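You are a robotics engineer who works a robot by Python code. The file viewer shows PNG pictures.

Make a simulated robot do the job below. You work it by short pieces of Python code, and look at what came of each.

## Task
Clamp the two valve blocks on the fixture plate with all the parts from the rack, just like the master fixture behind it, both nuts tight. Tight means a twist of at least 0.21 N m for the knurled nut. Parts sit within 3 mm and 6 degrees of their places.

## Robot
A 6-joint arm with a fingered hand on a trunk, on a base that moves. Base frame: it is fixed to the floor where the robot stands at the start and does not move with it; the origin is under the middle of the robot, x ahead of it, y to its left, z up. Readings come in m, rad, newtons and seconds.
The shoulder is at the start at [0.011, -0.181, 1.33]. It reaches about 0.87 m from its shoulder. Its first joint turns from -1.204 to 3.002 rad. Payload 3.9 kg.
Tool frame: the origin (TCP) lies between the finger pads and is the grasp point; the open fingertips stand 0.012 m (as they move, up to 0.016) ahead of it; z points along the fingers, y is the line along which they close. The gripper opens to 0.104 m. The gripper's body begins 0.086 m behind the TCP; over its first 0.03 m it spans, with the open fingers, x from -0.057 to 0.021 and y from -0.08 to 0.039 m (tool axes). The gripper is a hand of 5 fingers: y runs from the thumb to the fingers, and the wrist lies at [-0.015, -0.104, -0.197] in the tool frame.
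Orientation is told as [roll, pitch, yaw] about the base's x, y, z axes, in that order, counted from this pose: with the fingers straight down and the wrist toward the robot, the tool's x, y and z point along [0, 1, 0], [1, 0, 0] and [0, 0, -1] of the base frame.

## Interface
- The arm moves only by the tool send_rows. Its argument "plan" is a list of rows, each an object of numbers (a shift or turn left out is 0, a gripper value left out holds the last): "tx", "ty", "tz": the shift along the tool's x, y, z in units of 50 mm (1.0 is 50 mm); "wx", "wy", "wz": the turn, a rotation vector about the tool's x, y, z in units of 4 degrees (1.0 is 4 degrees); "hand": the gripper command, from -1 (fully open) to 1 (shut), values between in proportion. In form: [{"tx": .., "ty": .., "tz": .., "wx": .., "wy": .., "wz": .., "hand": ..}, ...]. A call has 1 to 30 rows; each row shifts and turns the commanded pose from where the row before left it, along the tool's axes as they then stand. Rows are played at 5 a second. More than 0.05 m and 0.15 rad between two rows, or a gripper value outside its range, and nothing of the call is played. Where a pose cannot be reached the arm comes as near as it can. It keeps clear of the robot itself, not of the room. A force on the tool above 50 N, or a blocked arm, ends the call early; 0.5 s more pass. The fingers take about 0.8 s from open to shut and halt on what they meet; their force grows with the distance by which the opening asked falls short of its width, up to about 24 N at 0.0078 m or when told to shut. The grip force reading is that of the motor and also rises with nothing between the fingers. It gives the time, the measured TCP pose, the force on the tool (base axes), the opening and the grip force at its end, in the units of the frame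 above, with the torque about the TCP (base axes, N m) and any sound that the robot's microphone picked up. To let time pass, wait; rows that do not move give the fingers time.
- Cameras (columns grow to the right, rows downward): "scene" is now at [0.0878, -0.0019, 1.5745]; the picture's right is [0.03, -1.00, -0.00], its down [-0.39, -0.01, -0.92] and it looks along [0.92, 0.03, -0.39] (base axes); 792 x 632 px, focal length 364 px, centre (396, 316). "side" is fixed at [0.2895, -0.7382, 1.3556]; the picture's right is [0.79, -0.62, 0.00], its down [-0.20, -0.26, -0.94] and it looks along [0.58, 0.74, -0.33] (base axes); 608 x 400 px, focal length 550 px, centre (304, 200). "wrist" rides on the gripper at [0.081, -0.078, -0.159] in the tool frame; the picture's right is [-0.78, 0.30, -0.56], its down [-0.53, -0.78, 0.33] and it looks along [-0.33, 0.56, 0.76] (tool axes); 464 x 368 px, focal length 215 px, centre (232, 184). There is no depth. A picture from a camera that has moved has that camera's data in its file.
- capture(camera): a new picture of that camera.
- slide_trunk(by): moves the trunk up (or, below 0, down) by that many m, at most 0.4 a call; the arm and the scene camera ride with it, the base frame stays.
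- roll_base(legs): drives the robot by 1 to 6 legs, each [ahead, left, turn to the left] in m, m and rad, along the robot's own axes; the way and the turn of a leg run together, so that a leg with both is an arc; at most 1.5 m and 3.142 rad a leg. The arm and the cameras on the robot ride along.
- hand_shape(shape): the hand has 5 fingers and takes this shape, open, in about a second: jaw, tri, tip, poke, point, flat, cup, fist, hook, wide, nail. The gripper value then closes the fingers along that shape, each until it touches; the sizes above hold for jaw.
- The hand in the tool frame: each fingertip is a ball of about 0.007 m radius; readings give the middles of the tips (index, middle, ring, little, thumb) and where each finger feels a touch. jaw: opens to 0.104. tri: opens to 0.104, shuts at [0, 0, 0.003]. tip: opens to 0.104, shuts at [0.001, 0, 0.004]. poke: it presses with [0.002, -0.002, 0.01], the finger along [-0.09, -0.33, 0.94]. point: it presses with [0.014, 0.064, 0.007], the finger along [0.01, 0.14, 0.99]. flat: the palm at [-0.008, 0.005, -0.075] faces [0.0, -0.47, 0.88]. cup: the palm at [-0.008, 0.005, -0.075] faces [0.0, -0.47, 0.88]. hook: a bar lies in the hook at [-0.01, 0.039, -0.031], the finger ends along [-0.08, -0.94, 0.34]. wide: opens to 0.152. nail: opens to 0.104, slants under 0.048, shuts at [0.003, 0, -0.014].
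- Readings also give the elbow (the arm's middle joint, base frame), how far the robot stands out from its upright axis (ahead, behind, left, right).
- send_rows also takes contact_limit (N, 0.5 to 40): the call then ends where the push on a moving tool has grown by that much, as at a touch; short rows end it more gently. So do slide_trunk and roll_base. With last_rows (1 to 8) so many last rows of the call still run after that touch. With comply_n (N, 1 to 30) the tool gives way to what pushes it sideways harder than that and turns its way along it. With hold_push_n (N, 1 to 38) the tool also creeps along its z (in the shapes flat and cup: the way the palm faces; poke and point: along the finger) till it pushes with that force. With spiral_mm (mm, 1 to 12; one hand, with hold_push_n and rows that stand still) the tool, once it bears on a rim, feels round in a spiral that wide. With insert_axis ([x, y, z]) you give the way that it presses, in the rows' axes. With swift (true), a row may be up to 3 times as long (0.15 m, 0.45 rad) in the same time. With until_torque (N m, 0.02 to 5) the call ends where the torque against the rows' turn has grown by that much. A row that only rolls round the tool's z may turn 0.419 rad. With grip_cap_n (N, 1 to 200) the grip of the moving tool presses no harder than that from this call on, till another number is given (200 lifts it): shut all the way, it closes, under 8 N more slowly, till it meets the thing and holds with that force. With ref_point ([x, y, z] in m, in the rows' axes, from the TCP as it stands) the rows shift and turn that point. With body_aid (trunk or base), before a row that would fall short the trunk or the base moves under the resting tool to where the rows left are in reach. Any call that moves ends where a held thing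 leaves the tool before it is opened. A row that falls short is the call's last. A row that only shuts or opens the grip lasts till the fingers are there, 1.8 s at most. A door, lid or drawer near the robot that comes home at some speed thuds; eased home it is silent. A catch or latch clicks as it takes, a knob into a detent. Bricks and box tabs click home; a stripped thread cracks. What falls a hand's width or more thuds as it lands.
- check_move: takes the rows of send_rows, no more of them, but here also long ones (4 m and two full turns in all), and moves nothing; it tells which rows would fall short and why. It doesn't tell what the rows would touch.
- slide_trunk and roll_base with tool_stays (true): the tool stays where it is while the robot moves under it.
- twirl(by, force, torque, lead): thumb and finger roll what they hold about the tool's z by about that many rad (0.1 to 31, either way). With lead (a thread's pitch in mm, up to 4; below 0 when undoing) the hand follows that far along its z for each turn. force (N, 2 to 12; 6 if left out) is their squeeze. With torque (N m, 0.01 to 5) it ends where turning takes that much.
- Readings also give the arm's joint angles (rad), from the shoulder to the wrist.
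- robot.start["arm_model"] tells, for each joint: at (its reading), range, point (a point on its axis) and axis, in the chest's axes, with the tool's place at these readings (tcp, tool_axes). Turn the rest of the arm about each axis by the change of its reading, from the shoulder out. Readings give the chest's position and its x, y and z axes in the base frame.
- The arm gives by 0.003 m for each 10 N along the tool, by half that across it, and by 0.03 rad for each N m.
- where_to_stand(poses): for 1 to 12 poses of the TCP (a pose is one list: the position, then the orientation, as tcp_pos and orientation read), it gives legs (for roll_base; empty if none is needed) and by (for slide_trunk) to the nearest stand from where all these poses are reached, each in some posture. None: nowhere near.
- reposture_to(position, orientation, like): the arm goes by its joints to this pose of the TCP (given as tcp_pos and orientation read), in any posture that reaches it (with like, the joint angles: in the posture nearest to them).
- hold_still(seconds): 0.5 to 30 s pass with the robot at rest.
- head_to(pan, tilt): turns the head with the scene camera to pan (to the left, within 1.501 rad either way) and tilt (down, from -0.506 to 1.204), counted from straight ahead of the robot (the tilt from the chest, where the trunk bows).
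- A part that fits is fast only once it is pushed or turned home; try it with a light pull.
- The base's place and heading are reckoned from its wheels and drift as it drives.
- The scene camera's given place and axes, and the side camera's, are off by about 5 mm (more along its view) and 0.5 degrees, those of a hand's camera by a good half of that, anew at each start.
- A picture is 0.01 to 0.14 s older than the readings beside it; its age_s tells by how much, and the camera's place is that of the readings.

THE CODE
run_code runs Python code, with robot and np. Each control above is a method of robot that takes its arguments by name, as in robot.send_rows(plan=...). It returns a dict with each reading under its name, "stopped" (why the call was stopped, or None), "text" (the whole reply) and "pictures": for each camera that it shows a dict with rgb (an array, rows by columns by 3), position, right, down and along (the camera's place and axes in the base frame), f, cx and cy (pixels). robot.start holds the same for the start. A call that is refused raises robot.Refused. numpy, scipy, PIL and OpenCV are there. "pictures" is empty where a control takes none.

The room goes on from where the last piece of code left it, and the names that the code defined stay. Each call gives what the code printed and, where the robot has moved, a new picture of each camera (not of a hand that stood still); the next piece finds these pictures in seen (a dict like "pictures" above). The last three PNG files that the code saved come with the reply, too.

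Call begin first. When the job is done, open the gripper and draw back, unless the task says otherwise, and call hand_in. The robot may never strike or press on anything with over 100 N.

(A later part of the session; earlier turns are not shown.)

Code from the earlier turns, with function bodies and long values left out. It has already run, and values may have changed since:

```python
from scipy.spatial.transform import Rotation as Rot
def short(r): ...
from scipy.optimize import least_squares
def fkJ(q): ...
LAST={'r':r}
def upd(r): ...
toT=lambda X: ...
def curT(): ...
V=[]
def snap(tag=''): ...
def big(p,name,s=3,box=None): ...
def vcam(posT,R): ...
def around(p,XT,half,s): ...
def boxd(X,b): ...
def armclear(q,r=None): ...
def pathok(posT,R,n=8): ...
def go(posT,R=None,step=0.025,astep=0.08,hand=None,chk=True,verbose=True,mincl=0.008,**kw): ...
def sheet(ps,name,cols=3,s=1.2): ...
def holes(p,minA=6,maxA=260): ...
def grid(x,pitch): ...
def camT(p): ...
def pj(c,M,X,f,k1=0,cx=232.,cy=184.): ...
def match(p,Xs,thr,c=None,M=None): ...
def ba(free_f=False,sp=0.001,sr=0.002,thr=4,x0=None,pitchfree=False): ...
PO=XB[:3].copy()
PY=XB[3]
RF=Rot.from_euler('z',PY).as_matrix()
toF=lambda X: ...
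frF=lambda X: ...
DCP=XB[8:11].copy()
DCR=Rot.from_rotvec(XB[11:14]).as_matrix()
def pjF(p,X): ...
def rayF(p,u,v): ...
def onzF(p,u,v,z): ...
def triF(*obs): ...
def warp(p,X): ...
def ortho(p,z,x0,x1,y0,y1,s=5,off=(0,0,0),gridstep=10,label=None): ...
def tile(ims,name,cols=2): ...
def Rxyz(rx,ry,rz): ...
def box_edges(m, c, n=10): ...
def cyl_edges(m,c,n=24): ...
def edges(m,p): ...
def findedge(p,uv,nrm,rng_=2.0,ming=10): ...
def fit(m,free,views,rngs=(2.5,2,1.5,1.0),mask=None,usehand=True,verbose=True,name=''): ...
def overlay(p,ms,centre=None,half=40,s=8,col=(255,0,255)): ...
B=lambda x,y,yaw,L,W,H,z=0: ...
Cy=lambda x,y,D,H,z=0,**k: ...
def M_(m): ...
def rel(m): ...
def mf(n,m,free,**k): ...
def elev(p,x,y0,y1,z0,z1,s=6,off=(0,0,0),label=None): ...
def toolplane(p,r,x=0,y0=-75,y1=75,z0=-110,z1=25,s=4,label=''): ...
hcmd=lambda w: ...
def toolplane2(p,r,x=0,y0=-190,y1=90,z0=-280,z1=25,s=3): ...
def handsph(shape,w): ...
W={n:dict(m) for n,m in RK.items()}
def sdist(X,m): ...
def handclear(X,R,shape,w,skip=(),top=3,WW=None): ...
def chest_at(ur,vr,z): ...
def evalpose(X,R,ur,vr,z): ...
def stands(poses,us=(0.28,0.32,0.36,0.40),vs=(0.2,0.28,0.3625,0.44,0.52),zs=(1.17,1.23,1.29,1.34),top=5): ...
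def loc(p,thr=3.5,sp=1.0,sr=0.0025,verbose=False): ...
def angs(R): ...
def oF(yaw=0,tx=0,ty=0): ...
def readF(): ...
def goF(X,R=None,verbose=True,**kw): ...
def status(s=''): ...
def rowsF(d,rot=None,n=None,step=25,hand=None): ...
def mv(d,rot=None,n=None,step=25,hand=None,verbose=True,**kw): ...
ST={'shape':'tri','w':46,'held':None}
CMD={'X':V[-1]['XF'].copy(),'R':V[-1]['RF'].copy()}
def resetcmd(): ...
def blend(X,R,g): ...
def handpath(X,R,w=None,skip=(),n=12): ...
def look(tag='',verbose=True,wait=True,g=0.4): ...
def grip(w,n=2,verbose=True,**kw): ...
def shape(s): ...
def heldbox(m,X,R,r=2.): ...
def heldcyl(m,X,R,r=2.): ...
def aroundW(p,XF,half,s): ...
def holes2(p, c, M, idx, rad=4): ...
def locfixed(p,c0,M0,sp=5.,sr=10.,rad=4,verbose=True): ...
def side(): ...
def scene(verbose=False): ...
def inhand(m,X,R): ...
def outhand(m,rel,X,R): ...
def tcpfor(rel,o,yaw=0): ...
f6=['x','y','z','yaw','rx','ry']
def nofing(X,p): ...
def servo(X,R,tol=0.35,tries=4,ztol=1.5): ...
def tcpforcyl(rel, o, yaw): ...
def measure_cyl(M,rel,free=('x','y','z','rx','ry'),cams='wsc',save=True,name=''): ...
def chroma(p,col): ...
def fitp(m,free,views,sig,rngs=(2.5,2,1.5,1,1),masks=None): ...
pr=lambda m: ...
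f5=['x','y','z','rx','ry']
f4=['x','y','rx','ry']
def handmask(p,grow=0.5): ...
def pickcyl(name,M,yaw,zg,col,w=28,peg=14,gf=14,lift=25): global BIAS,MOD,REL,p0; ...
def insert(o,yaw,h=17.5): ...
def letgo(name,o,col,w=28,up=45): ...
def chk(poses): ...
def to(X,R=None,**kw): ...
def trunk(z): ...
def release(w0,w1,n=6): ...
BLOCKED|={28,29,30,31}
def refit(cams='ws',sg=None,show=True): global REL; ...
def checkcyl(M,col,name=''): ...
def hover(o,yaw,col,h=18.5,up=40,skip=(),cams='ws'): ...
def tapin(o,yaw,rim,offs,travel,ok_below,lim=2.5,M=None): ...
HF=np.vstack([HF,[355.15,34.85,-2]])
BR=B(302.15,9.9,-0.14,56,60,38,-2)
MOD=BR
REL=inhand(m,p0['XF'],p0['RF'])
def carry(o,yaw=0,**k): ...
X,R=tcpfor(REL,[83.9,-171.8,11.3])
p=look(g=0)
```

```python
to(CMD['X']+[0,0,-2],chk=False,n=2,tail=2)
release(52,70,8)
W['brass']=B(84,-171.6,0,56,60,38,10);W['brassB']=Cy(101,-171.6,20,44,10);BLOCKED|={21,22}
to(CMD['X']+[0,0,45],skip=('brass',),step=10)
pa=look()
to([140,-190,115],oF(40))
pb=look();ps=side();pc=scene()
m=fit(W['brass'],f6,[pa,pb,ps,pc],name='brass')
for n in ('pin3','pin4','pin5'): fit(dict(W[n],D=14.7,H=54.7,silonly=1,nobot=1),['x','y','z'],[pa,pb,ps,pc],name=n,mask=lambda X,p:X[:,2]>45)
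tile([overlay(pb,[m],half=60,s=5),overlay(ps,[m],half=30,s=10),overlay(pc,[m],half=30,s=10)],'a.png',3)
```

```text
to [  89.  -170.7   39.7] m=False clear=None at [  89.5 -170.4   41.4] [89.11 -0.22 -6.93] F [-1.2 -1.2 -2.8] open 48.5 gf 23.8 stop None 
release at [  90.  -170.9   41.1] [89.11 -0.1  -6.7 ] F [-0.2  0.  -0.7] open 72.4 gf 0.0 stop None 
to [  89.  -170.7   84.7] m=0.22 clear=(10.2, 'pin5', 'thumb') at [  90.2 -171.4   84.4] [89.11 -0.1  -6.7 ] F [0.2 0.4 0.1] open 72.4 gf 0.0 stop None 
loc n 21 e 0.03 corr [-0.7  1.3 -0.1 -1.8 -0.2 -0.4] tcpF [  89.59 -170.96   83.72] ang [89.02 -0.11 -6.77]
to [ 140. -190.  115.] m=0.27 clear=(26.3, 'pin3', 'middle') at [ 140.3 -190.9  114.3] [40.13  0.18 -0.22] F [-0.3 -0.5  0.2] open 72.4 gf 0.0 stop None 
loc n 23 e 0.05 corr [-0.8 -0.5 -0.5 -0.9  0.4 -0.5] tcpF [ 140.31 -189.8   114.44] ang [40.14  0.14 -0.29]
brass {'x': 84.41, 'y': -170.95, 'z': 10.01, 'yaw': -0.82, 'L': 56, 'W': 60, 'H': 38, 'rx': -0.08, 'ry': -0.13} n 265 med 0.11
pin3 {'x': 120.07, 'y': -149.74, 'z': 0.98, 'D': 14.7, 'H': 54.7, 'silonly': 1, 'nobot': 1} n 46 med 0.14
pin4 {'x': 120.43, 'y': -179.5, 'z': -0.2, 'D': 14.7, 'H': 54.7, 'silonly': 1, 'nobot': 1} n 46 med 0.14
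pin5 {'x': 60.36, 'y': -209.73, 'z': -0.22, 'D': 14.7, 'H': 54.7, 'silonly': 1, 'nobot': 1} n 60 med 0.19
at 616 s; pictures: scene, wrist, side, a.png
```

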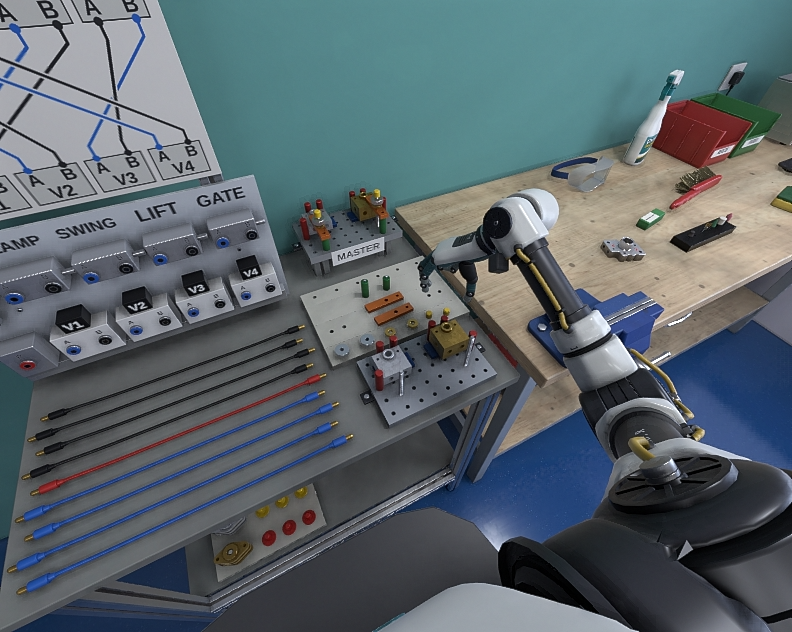

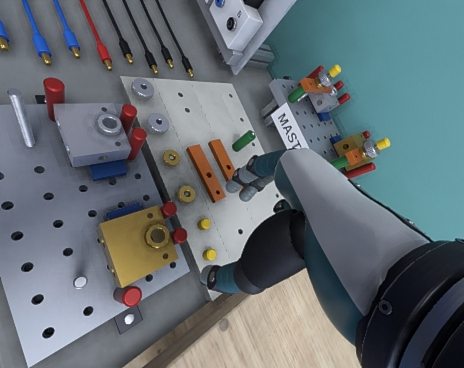

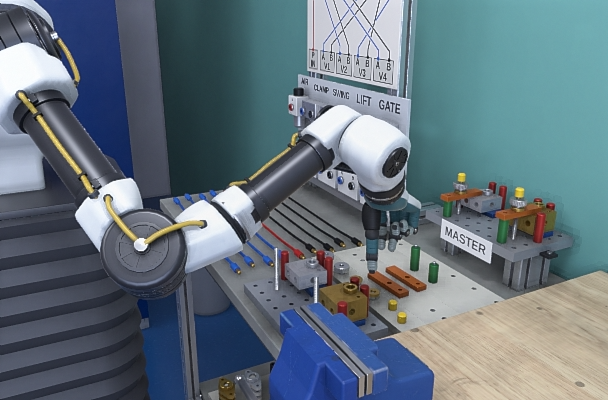

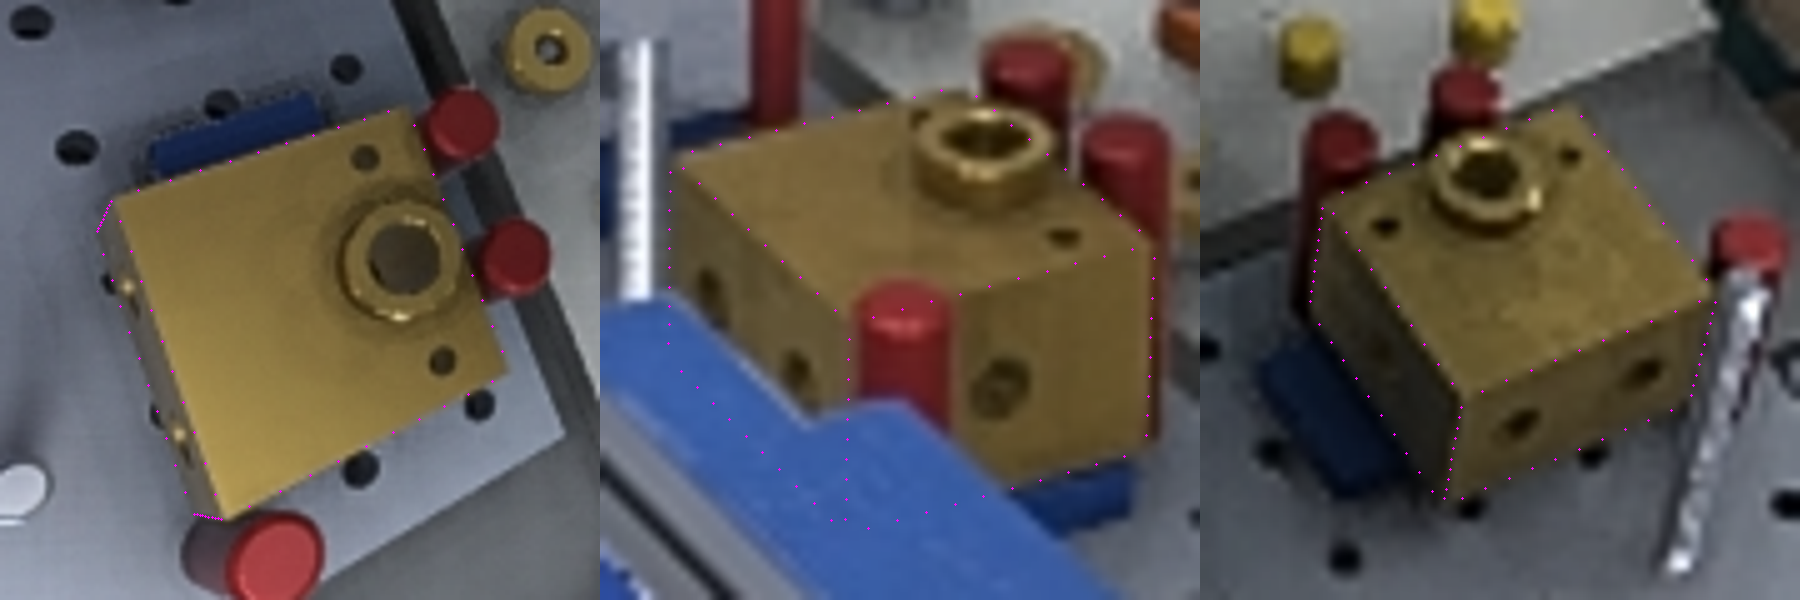

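```python
W['brass'].update(x=84.4,y=-171.0,yaw=-0.8)
for nm,X in (('gL',[0,-30,33.]),('gR',[0,-180,45.])):
    for yw in (-50,-60,-70,-80,-90): print(nm,yw,handclear(np.array(X),oF(yw),'tip',27,top=2),handclear(np.array(X)+[0,0,25],oF(yw),'tip',27,top=1))
def evalpose2(X,R,ur,vr,z):
    m,c,q=evalpose(np.array(X,float),R,ur,vr,z)
    if m<0: return -1
    cc,C=chest_at(ur,vr,z);el=cc+C@fkJ(q)[3][2]-[ur,vr,0]
    body=max(el[0]-0.25,-el[1]-0.165)
    if body<0 or c<0.012: return -0.5
    return round(float(m),2)
PO_={'pickT':([305,-77,40],oF(-20)),'pickS':([305,-133,28],oF(-25)),'gL':([0,-30,33],oF(-75)),'gLup':([0,-30,70],oF(-75)),'gR':([0,-180,45],oF(-75)),'gRup':([0,-180,80],oF(-75)),
 'sF':([261,-107,10],oF(3)),'sN':([218,-110,10],oF(4)),'sL':([33,-30,47],oF(-90)),'sLup':([33,-30,105],oF(-90)),'sR':([33,-180,59],oF(-90)),'sRup':([33,-180,117],oF(-90)),'nL':([30,-30,95],oF(0)),'nR':([30,-180,108],oF(0)),'nut0':([170,35,12],oF(0)),'cap1':([168,-221,10],oF(0))}
print(list(PO_))
for ur in (0.28,0.31,0.34,0.37):
    for vr in (0.40,0.45,0.50):
        print(ur,vr,[max((evalpose2(X,R,ur,vr,z),z) for z in ((1.17,1.23) if k[:2] in ('pi','sF','sN') else (1.28,1.345)))[0] for k,(X,R) in PO_.items()])
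```

```text
gL -50 [(10.9, 'studL', 'index'), (22.2, 'plate', 'index')] [(12.3, 'studL', 'index')]
gL -60 [(15.5, 'studL', 'index'), (22.2, 'plate', 'index')] [(16.1, 'studL', 'index')]
gL -70 [(19.6, 'studL', 'index'), (22.2, 'plate', 'index')] [(19.6, 'studL', 'index')]
gL -80 [(22.2, 'plate', 'index'), (22.9, 'studL', 'index')] [(22.9, 'studL', 'index')]
gL -90 [(22.2, 'plate', 'index'), (25.7, 'studL', 'thumb')] [(25.7, 'studL', 'thumb')]
gR -50 [(10.7, 'studR', 'index'), (25.7, 'pin5', 'index')] [(12.0, 'studR', 'index')]
gR -60 [(15.3, 'studR', 'index'), (29.2, 'pin5', 'index')] [(15.9, 'studR', 'index')]
gR -70 [(19.3, 'studR', 'index'), (33.5, 'pin5', 'index')] [(19.3, 'studR', 'index')]
gR -80 [(22.6, 'studR', 'index'), (34.2, 'plate', 'index')] [(22.6, 'studR', 'index')]
gR -90 [(25.4, 'studR', 'thumb'), (34.2, 'plate', 'index')] [(25.4, 'studR', 'thumb')]
['pickT', 'pickS', 'gL', 'gLup', 'gR', 'gRup', 'sF', 'sN', 'sL', 'sLup', 'sR', 'sRup', 'nL', 'nR', 'nut0', 'cap1']
0.28 0.4 [-1, -1, -0.5, -0.5, 0.45, 0.36, 0.57, 0.61, -0.5, -0.5, 0.36, 0.22, 0.47, 0.71, -0.5, -0.5]
0.28 0.45 [-1, -1, -0.5, -0.5, 0.5, 0.4, 0.39, 0.7, -0.5, -0.5, 0.42, 0.27, 0.6, 0.8, 0.4, -1]
0.28 0.5 [-1, -1, 0.44, 0.37, 0.56, 0.47, -1, 0.76, 0.35, 0.22, 0.49, 0.34, 0.66, 0.86, 0.51, -1]
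0.31 0.4 [0.45, 0.42, -0.5, -0.5, 0.42, 0.32, 0.59, 0.61, -0.5, -0.5, 0.31, 0.17, 0.48, 0.66, -0.5, -0.5]
0.31 0.45 [0.51, -1, -0.5, -0.5, 0.46, 0.36, 0.68, 0.7, -0.5, -0.5, 0.36, 0.21, 0.56, 0.76, 0.4, -0.5]
0.31 0.5 [-1, -1, 0.43, 0.33, 0.52, 0.42, 0.62, 0.78, 0.31, 0.17, 0.42, 0.27, 0.61, 0.89, 0.52, -1]
0.34 0.4 [0.45, 0.53, -0.5, -0.5, 0.39, 0.29, 0.61, 0.64, -0.5, -0.5, 0.27, 0.12, 0.44, 0.55, -0.5, -0.5]
0.34 0.45 [0.54, 0.62, -0.5, -0.5, 0.42, 0.32, 0.68, 0.73, -0.5, -0.5, 0.31, 0.16, 0.46, 0.65, 0.4, -0.5]
0.34 0.5 [0.63, 0.46, 0.41, 0.31, 0.49, 0.39, 0.7, 0.77, 0.27, 0.14, 0.37, 0.22, 0.5, 0.78, 0.53, -0.5]
0.37 0.4 [0.45, 0.54, -0.5, -0.5, 0.36, 0.26, 0.61, 0.63, -0.5, -0.5, 0.23, 0.08, 0.35, 0.46, -0.5, -0.5]
0.37 0.45 [0.56, 0.64, -0.5, -0.5, 0.4, 0.3, 0.71, 0.68, -0.5, -0.5, 0.26, 0.11, 0.36, 0.56, 0.4, -0.5]
0.37 0.5 [0.65, 0.72, 0.39, 0.29, 0.47, 0.38, 0.8, 0.72, 0.25, 0.11, 0.32, 0.17, 0.4, -1, 0.55, -0.5]
at 616 s; pictures: none, as the robot has not moved
```

```python
to([190,-240,140],oF(0),verbose=False)
shape('tip');grip(29,n=0,verbose=False)
r=upd(robot.roll_base(legs=[[-0.0636,0.1375,0]]));print(short(r),toT([*r['robot x, y, heading'][:2],0]))
UR,VR=toT([*r['robot x, y, heading'][:2],0])[:2]
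def rebase(ps):
    global PO,PY,RF
    Hn=np.array([i for i in range(len(HF)) if i not in BLOCKED])
    def cost(x,p):
        c,M=camT(p);c=c+M@DCP;M=M@DCR
        return pj(c,M,HF[Hn]/1000@Rot.from_euler('z',PY+x[3]/1000).as_matrix().T+PO+x[:3]/1000,215.3)
    for p in ps: p['holes']=holes(p)
    best=(-1,)
    for dx in np.arange(-12,12.1,1.5):
        for dy in np.arange(-12,12.1,1.5):
            for da in (-16,-8,0,8,16):
                x=np.array([dx,dy,0,da]);uv=cost(x,ps[0]);d=np.linalg.norm(uv[:,None]-ps[0]['holes'][None,:,:2],axis=2).min(1);sc=np.exp(-d**2/4).sum()
                if sc>best[0]: best=(sc,x)
    x=best[1].astype(float)
    for th in (3,2,1.5):
        ms=[]
        for p in ps:
            d=np.linalg.norm(cost(x,p)[:,None]-p['holes'][None,:,:2],axis=2);i=np.where(d.min(1)<th)[0];ms.append((i,d.argmin(1)[i]))
        s=least_squares(lambda x:np.r_[np.concatenate([(cost(x,p)[i]-p['holes'][j,:2]).ravel() for p,(i,j) in zip(ps,ms)]),x[2]*0.5],x,loss='soft_l1');x=s.x
    print('rebase',np.round(x,2),[len(i) for i,j in ms],np.abs(s.fun).mean())
    PO=PO+x[:3]/1000;PY=PY+x[3]/1000;RF=Rot.from_euler('z',PY).as_matrix();resetcmd()
upd(robot.send_rows(plan=[{},{}]));resetcmd();status()
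a=snap();to(CMD['X']+[20,-40,-5],verbose=False);upd(robot.hold_still(seconds=0.5));b=snap();to(CMD['X']+[30,20,-10],oF(-20),verbose=False);upd(robot.hold_still(seconds=0.5));c_=snap()
rebase([a,b,c_])
for v in (a,b,c_): loc(v,verbose=True)
r=upd(robot.head_to(pan=-0.62,tilt=0.8))
```

```text
{'stopped': None, 'clock': 623.1, 'tcp_pos': [0.8821, -0.0919, 1.0054], 'orientation': [-0.002, -0.004, -0.186], 'joint angles': [0.476, 0.581, 0.0, 1.684, 0.581, -1.48, 0.042], 'elbow': [0.5213, 0.0318, 1.0629], 'chest position': [0.4082, 0.4213, 1.2966], 'chest axes': [[0.9788, -0.2046, -0.0109], [0.2046, 0.9788, 0.0034], [0.01, -0.0056, 0.9999]], 'stands out': [0.589, 0.313, 0.288, 0.471], 'trunk travel left (down, up)': [-0.399, 0.058], 'robot x, y, heading': [0.437, 0.4173, -0.204]} [0.3434 0.4972 0.    ]
 at [ 129.5 -101.3  139.5] [ 0.13 -0.11 -0.23] F [0.  0.2 0.1] open 27.9 gf 0.0 stop None 
rebase [ 0.72 -0.02  0.72 -0.41] [24, 17, 19] 0.43749912421464454
loc n 23 e 0.03 corr [ 0.2 -0.2 -0.5  0.3  0.3 -2.3] tcpF [ 128.54 -101.32  139.62] ang [ 0.   -0.05 -0.19]
loc n 23 e 0.07 corr [-1.3  0.2  0.8 -1.2  1.2 -2.7] tcpF [ 147.45 -140.35  134.7 ] ang [-0.   -0.08 -0.17]
loc n 23 e 0.05 corr [ 0.4  2.1  1.3  0.2  1.1 -3.9] tcpF [ 178.96 -119.84  124.52] ang [-20.2    0.28   0.13]
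at 628 s; pictures: scene, wrist, side
```

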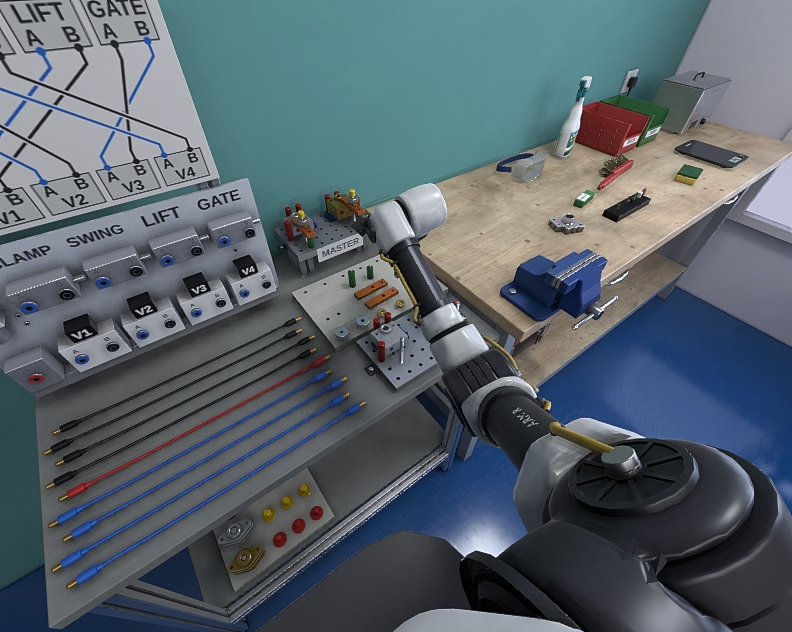

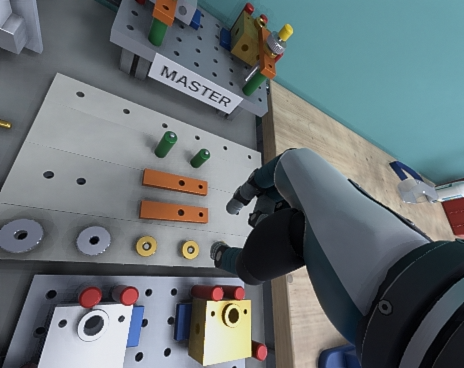

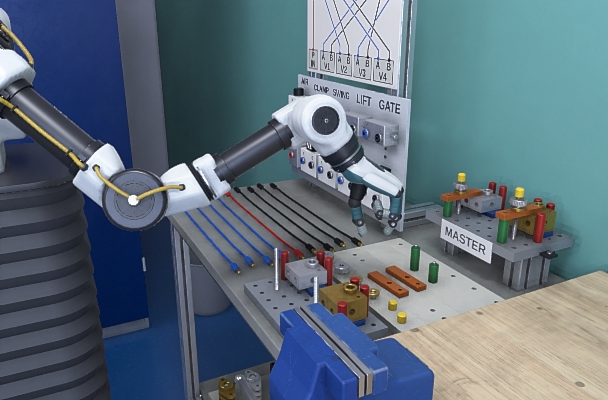

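```python
GS=Cy(305.2,-133.15,17.1,35.3,-2,silonly=1);GT=Cy(305.2,-77.15,17.1,47.3,-2,silonly=1)
W['greenS'].update(x=305.2,y=-133.15,z=-2,H=40);W['greenT'].update(x=305.2,y=-77.15,z=-2,H=52)
to([250,-120,100],oF(-28),verbose=False)
print([(z,evalpose(np.array([305,-133,30.]),oF(-28),UR,VR,z)[:2]) for z in (1.17,1.19,1.21,1.23)])
trunk(1.19)
pickcyl('greenS',GS,-28,29.5,'green',w=30)
refit('ws')
```

```text
[(1.17, (np.float64(0.5231076639310408), 0.062)), (1.19, (np.float64(0.3642053014082607), 0.062)), (1.21, (-1, 0)), (1.23, (-1, 0))]
trunk [0.425, 0.4173, 1.1899] None shift [ 0.2 -0.8  0. ]
servo 3 err [ 0.07 -0.83  0.39] n 17 cmd-X [-0.07  0.   -0.03]
grip at [ 305.1 -133.    29.2] [-27.97  -0.1    0.05] F [ 0. -0.  0.] open 14.0 gf 14.1 stop None 
   tips [[2.0, 12.0, 4.6], [-8.8, -2.6, -54.9], [0.2, -14.7, 1.7]]
loc n 17 e 0.06 corr [-0.5 -0.7  1.6 -1.3  1.9 -2.9] tcpF [ 305.68 -133.79   29.77] ang [-28.08  -0.12   0.11]
at rack {'x': 305.2, 'y': -133.15, 'z': -2.0, 'rx': 0.0, 'ry': 0.0, 'D': 17.1, 'H': 35.3, '_n': [0]}
rel [ 0.43   -0.7055 31.7665]
to [ 305.3 -133.3   54.4] m=False clear=None at [ 305.9 -132.7   52.2] [-27.97  -0.1    0.05] F [ 0.4 -1.   0.1] open 14.0 gf 14.2 stop None 
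 pred {'x': 305.0, 'y': -132.29, 'z': 22.25, 'rx': 0.04, 'ry': -0.0, 'D': 17.1, 'H': 35.3} 
 fit  {'x': 304.61, 'y': -131.3, 'z': 23.17, 'rx': -0.76, 'ry': -0.02, 'D': 17.1, 'H': 35.3, '_n': [29, 33]} gf 14.3
at 645 s; pictures: scene, wrist, side, a.png
```

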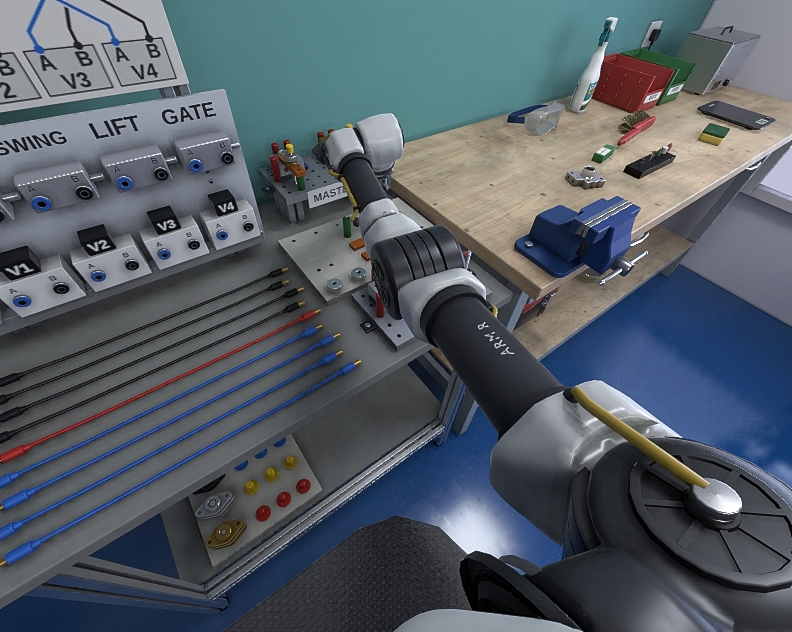

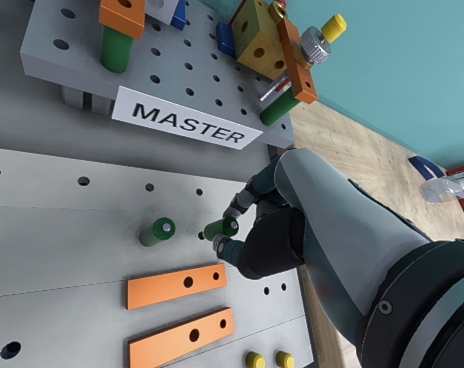

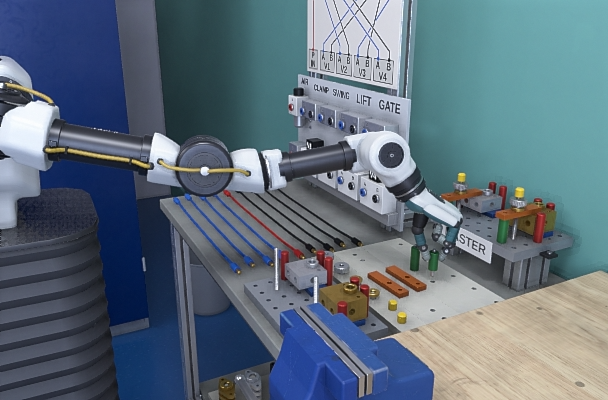

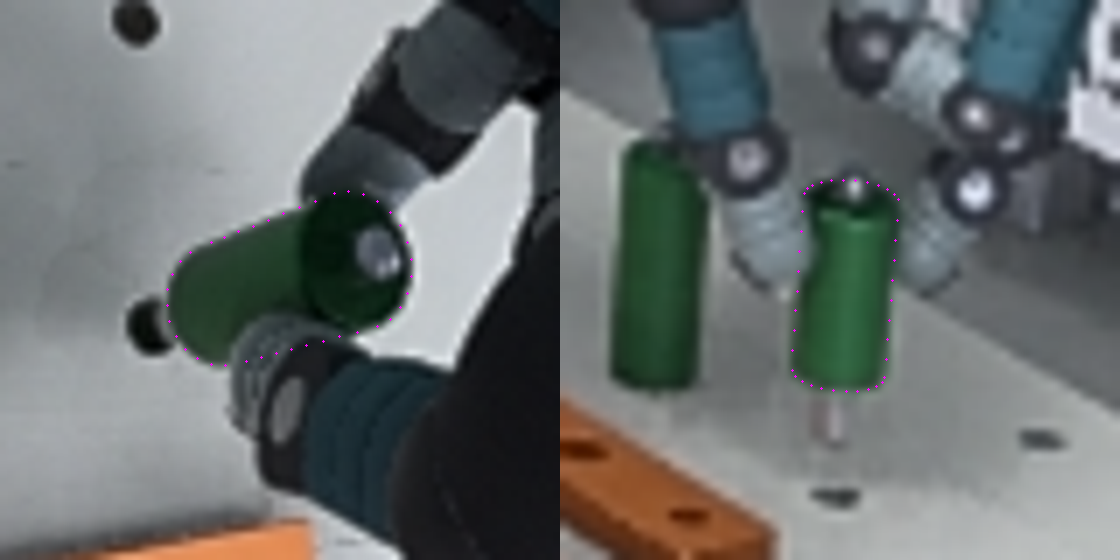

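```python
HF=np.vstack([HF,[305.2,-133.15,-2]])
to([290,-130,110],step=15,verbose=False)
to([170,-105,125],oF(-45),verbose=False)
trunk(1.32)
to([60,-105,115],oF(-70),verbose=False)
to([0,-100,85],oF(-75),verbose=False)
hover([0,-30],-75,'green',up=25,cams='wsc')
```

```text
trunk [0.4065, 0.423, 1.3183] None shift [ 0.2  0.8 -0.9]
to [ -0.9 -32.1  49.3] m=0.23 clear=(3.5, 'plate', 'held') at [ -0.9 -33.1  47.5] [-75.13   0.46  -0.41] F [-0.2  0.1 -0.2] open 13.5 gf 14.6 stop None 
 pred {'x': -0.19, 'y': -29.06, 'z': 17.8, 'rx': -0.15, 'ry': -0.15, 'D': 17.1, 'H': 35.3} 
 fit  {'x': -0.26, 'y': -28.82, 'z': 18.09, 'rx': 0.86, 'ry': 0.21, 'D': 17.1, 'H': 35.3, '_n': [30, 30, 25]} gf 13.7
at 658 s; pictures: scene, wrist, side, a.png
```

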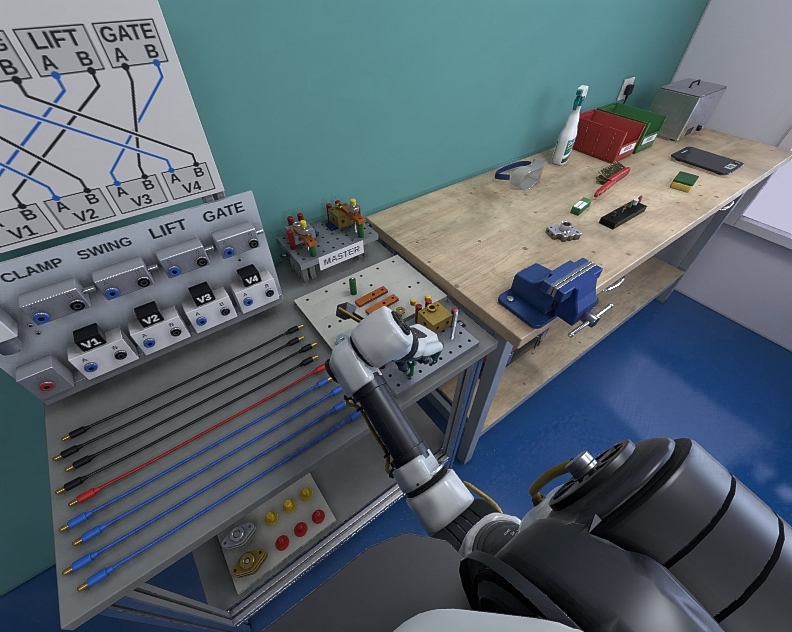

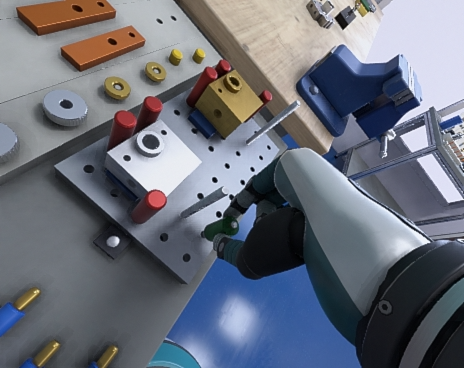

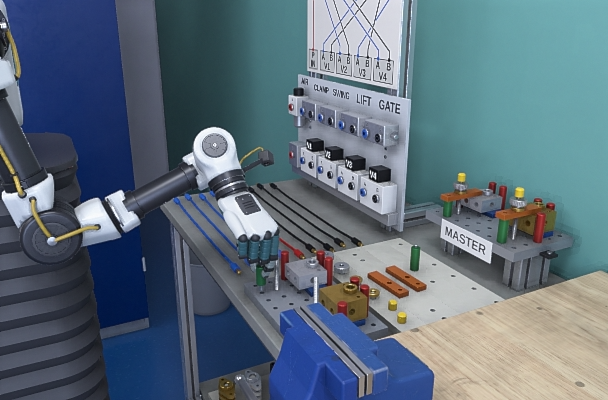

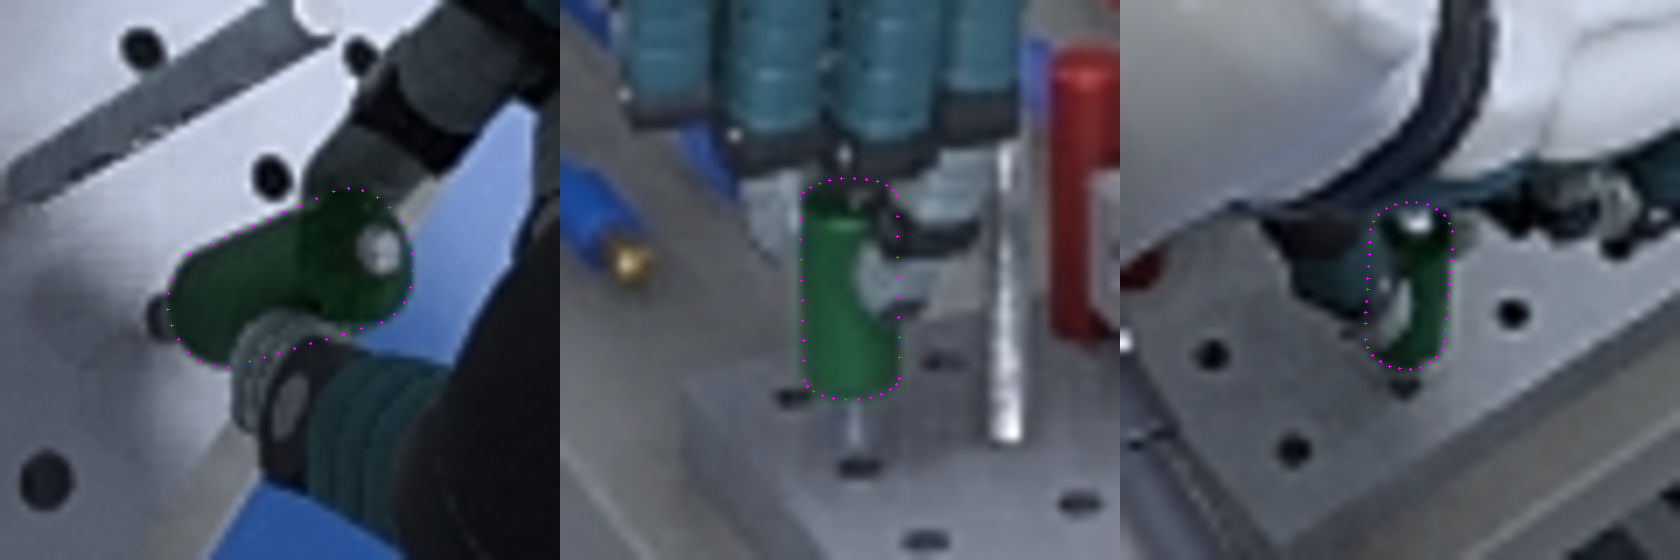

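```python
ok=tapin([0,-30],-75,14.5,[(0,0),(0,0),(0.5,0),(-0.5,0),(0,-0.5),(0,0.5)],18.5,2)
print(ok)
if ok:
    to(CMD['X']+[0,0,-1.5],chk=False,n=1,tail=3)
    letgo('gL',[0,-30],'green',w=29,up=35)
else: refit('wsc')
```

```text
servo 2 err [0.57 0.01 0.1 ] n 10 cmd-X [ 0.13 -0.08 -0.19]
(0, 0) after {'x': -0.05, 'y': -29.53, 'z': 0.48, 'rx': 0.08, 'ry': -0.19, 'D': 17.1, 'H': 35.3} F [-0.5, 0.0, -0.4] gf 14.1
True
to [ -0.6 -30.9  28.7] m=False clear=None at [ -0.9 -31.2  29.9] [-74.56  -0.34  -0.93] F [1.1 0.1 2.3] open 13.5 gf 14.3 stop None 
gL {'x': -0.32, 'y': -29.71, 'z': 0.31, 'rx': -0.05, 'ry': 0.06, 'D': 17.1, 'H': 35.3, '_n': [39, 40]}
at 671 s; pictures: scene, wrist, side, b.png
```

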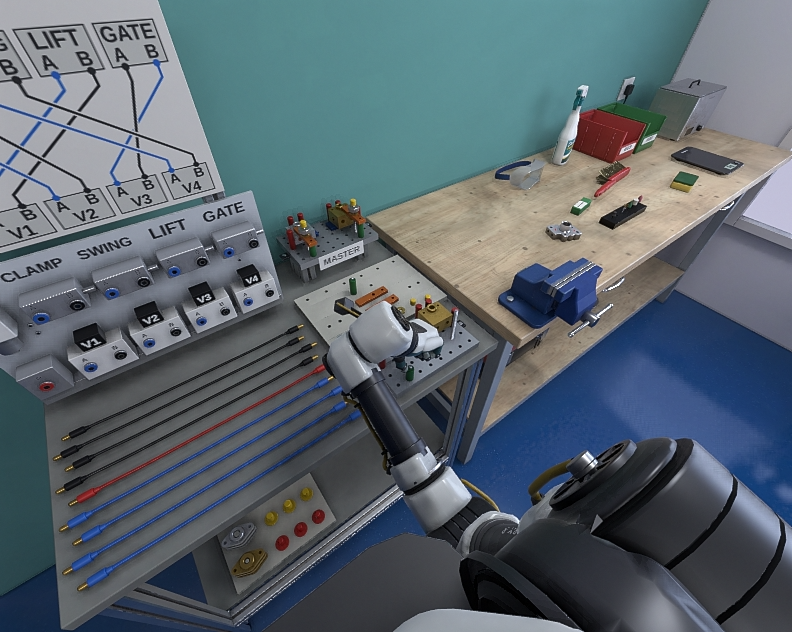

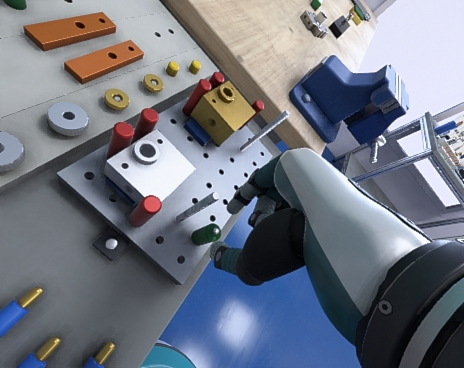

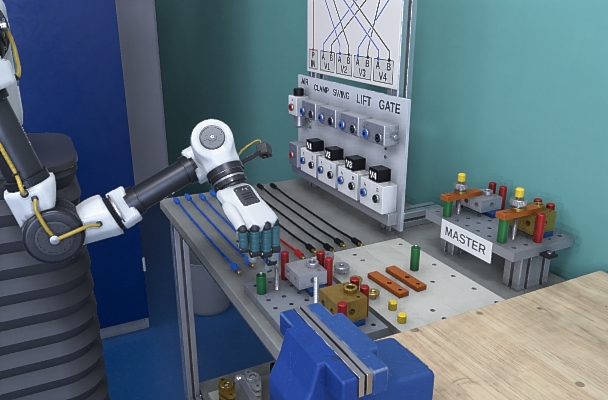

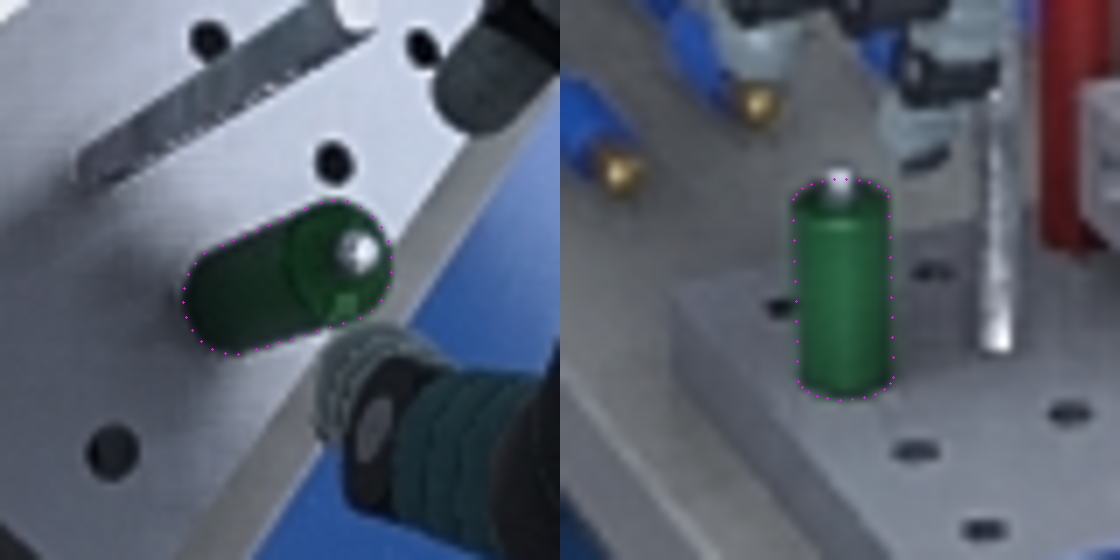

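```python
W['gL']['H']=41
to([0,-90,100],verbose=False)
to([70,-105,115],oF(-65),verbose=False)
to([220,-80,105],oF(-22),verbose=False)
trunk(1.22)
pickcyl('greenT',GT,-22,41.5,'green',w=30)
HF=np.vstack([HF,[305.2,-77.15,-2]])
to([290,-80,125],step=15,verbose=False)
to([170,-105,130],oF(-45),verbose=False)
trunk(1.32)
to([60,-105,125],oF(-70),verbose=False)
to([0,-115,100],oF(-75),verbose=False)
hover([0,-180],-75,'green',up=20,cams='wc')
```

```text
trunk [0.4185, 0.4193, 1.2212] None shift [-0.5 -1.6 -0. ]
servo 1 err [ 0.27 -0.29  0.24] n 18 cmd-X [ 0.    0.04 -0.19]
grip at [305.2 -76.7  39.9] [-21.79   0.04  -0.2 ] F [-0.1 -0.   0. ] open 13.0 gf 14.3 stop None 
   tips [[-0.3, 13.7, 3.3], [-7.7, -3.6, -56.9], [-0.2, -13.3, 3.2]]
loc n 17 e 0.08 corr [-0.1 -0.5  1.5  0.8  2.5 -1.2] tcpF [305.48 -77.45  41.54] ang [-21.9    0.12  -0.18]
at rack {'x': 305.2, 'y': -77.15, 'z': -2.0, 'rx': 0.0, 'ry': 0.0, 'D': 17.1, 'H': 47.3, '_n': [0]}
rel [ 0.0362 -0.4625 43.5412]
to [305.2 -76.9  66.3] m=False clear=None at [305.5 -76.4  66.3] [-21.79   0.15  -0.24] F [ 0.4 -1.  -0.4] open 13.0 gf 14.2 stop None 
trunk [0.407, 0.421, 1.3174] None shift [-0.5 -0.1 -0.1]
to [  -0.1 -180.4   62. ] m=0.31 clear=(4.5, 'plate', 'held') at [  -0.1 -181.1   61.2] [-74.79   0.02  -0.29] F [-1.2  0.4 -0.2] open 13.9 gf 14.3 stop None 
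 pred {'x': -0.71, 'y': -179.65, 'z': 18.41, 'rx': -0.02, 'ry': -0.11, 'D': 17.1, 'H': 47.3} 
 fit  {'x': -0.55, 'y': -179.09, 'z': 19.57, 'rx': 1.82, 'ry': 0.22, 'D': 17.1, 'H': 47.3, '_n': [31, 24]} gf 14.2
at 701 s; pictures: scene, wrist, side, a.png
```

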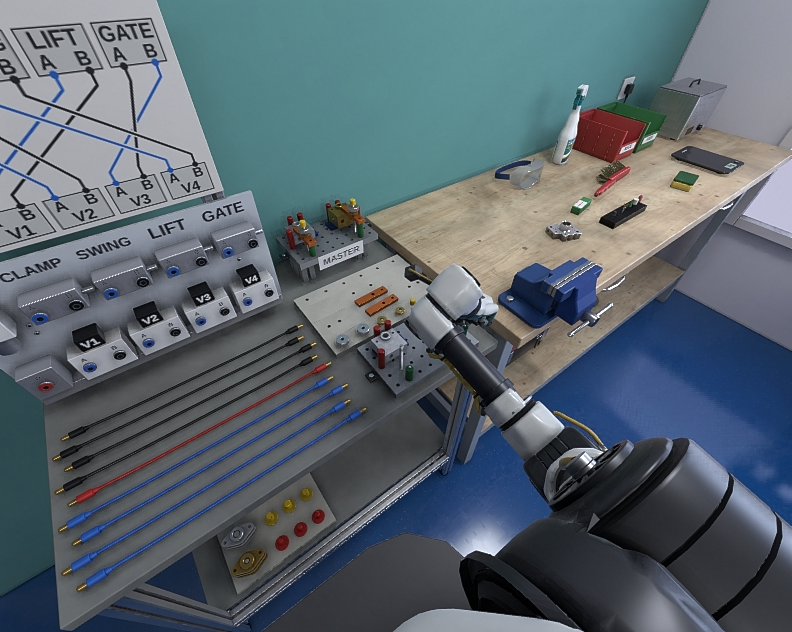

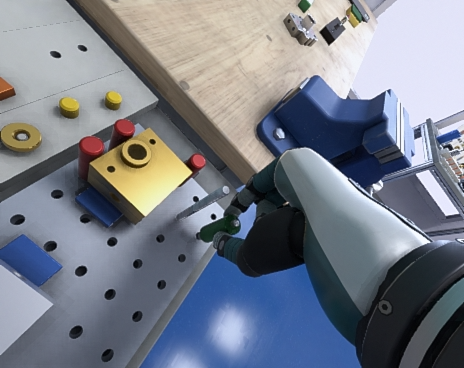

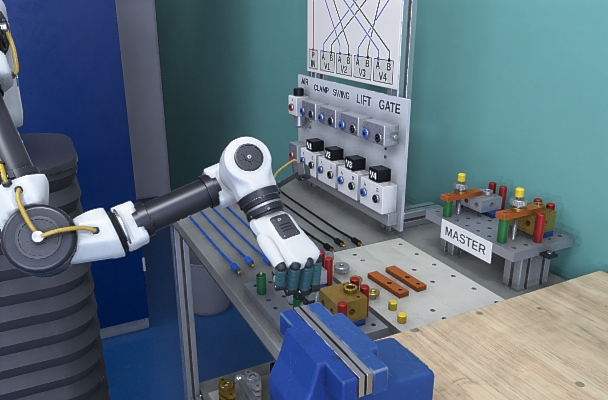

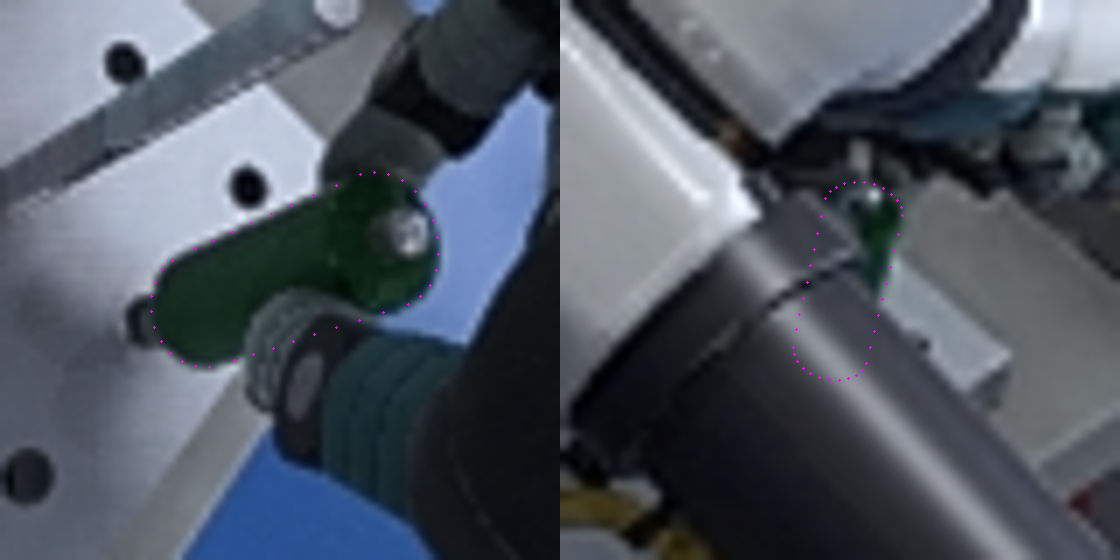

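```python
p=V[-1];m0=outhand(MOD,REL,p['XF'],p['RF']);m0['z']=19.0
m=fitp(m0,f4,[p],dict(x=2,y=2,rx=3,ry=3),masks=handmask(p));print(pr(m));REL=inhand(m,p['XF'],p['RF'])
ok=tapin([0,-180],-75,14.5,[(0,0),(0,0),(0.5,0),(-0.5,0),(0,-0.5),(0,0.5)],18.5,2)
print(ok)
if ok:
    to(CMD['X']+[0,0,-1.5],chk=False,n=1,tail=3)
    grip(29,verbose=False);ST['held']=None;W['gR']=Cy(0,-180,17.1,53,0);BLOCKED.add(6)
    to(CMD['X']+[0,0,35],skip=('gR',),step=12,verbose=False)
    to([0,-110,95],verbose=False)
    p=look();pc=scene();m=fitp(dict(MOD,x=0,y=-180,z=0),f5,[p,pc],dict(x=2,y=2,z=2,rx=3,ry=3),masks=handmask(p));print(pr(m))
    tile([overlay(p,[m],half=40,s=7),overlay(pc,[m],half=28,s=10)],'b.png',2)
else: refit('w')
```

```text
{'x': -0.66, 'y': -179.25, 'z': 19.0, 'rx': 2.38, 'ry': -0.11, 'D': 17.1, 'H': 47.3, '_n': [32]}
servo 2 err [ 0.35 -0.35 -0.36] n 12 cmd-X [ 0.27 -0.06 -0.05]
(0, 0) after {'x': -0.13, 'y': -179.7, 'z': 13.89, 'rx': 0.17, 'ry': -0.02, 'D': 17.1, 'H': 47.3} F [-0.7, -0.4, 0.3] gf 13.6
servo 2 err [ 0.74  0.74 -0.42] n 12 cmd-X [ 0.3   0.   -0.12]
(0, 0) after {'x': 0.11, 'y': -179.99, 'z': 14.0, 'rx': -0.38, 'ry': -0.03, 'D': 17.1, 'H': 47.3} F [0.2, -0.1, -0.2] gf 14.0
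servo 2 err [-0.12 -0.18 -0.22] n 12 cmd-X [ 0.16 -0.22 -0.11]
(0.5, 0) after {'x': 1.0, 'y': -179.77, 'z': 13.38, 'rx': 0.28, 'ry': -0.29, 'D': 17.1, 'H': 47.3} F [-0.2, 0.4, 0.3] gf 14.0
servo 2 err [-0.32  0.22 -0.19] n 13 cmd-X [ 0.13 -0.04 -0.15]
(-0.5, 0) after {'x': -0.47, 'y': -178.63, 'z': 1.09, 'rx': -0.07, 'ry': 0.02, 'D': 17.1, 'H': 47.3} F [0.1, -1.6, 0.4] gf 14.0
True
to [  -0.4 -178.5   41.1] m=False clear=None at [  -0.2 -178.4   40.5] [-74.8   -2.64  -0.12] F [-0.2 -0.8  0.9] open 13.8 gf 13.8 stop None 
loc n 14 e 0.05 corr [-1.3 -0.7  1.8  1.3 -0.3 -3.5] tcpF [  -1.15 -109.62   96.26] ang [-75.01  -2.38  -0.2 ]
{'x': -0.08, 'y': -179.13, 'z': 1.2, 'rx': 0.34, 'ry': 0.22, 'D': 17.1, 'H': 47.3, '_n': [30, 36]}
at 733 s; pictures: scene, wrist, side, b.png
```

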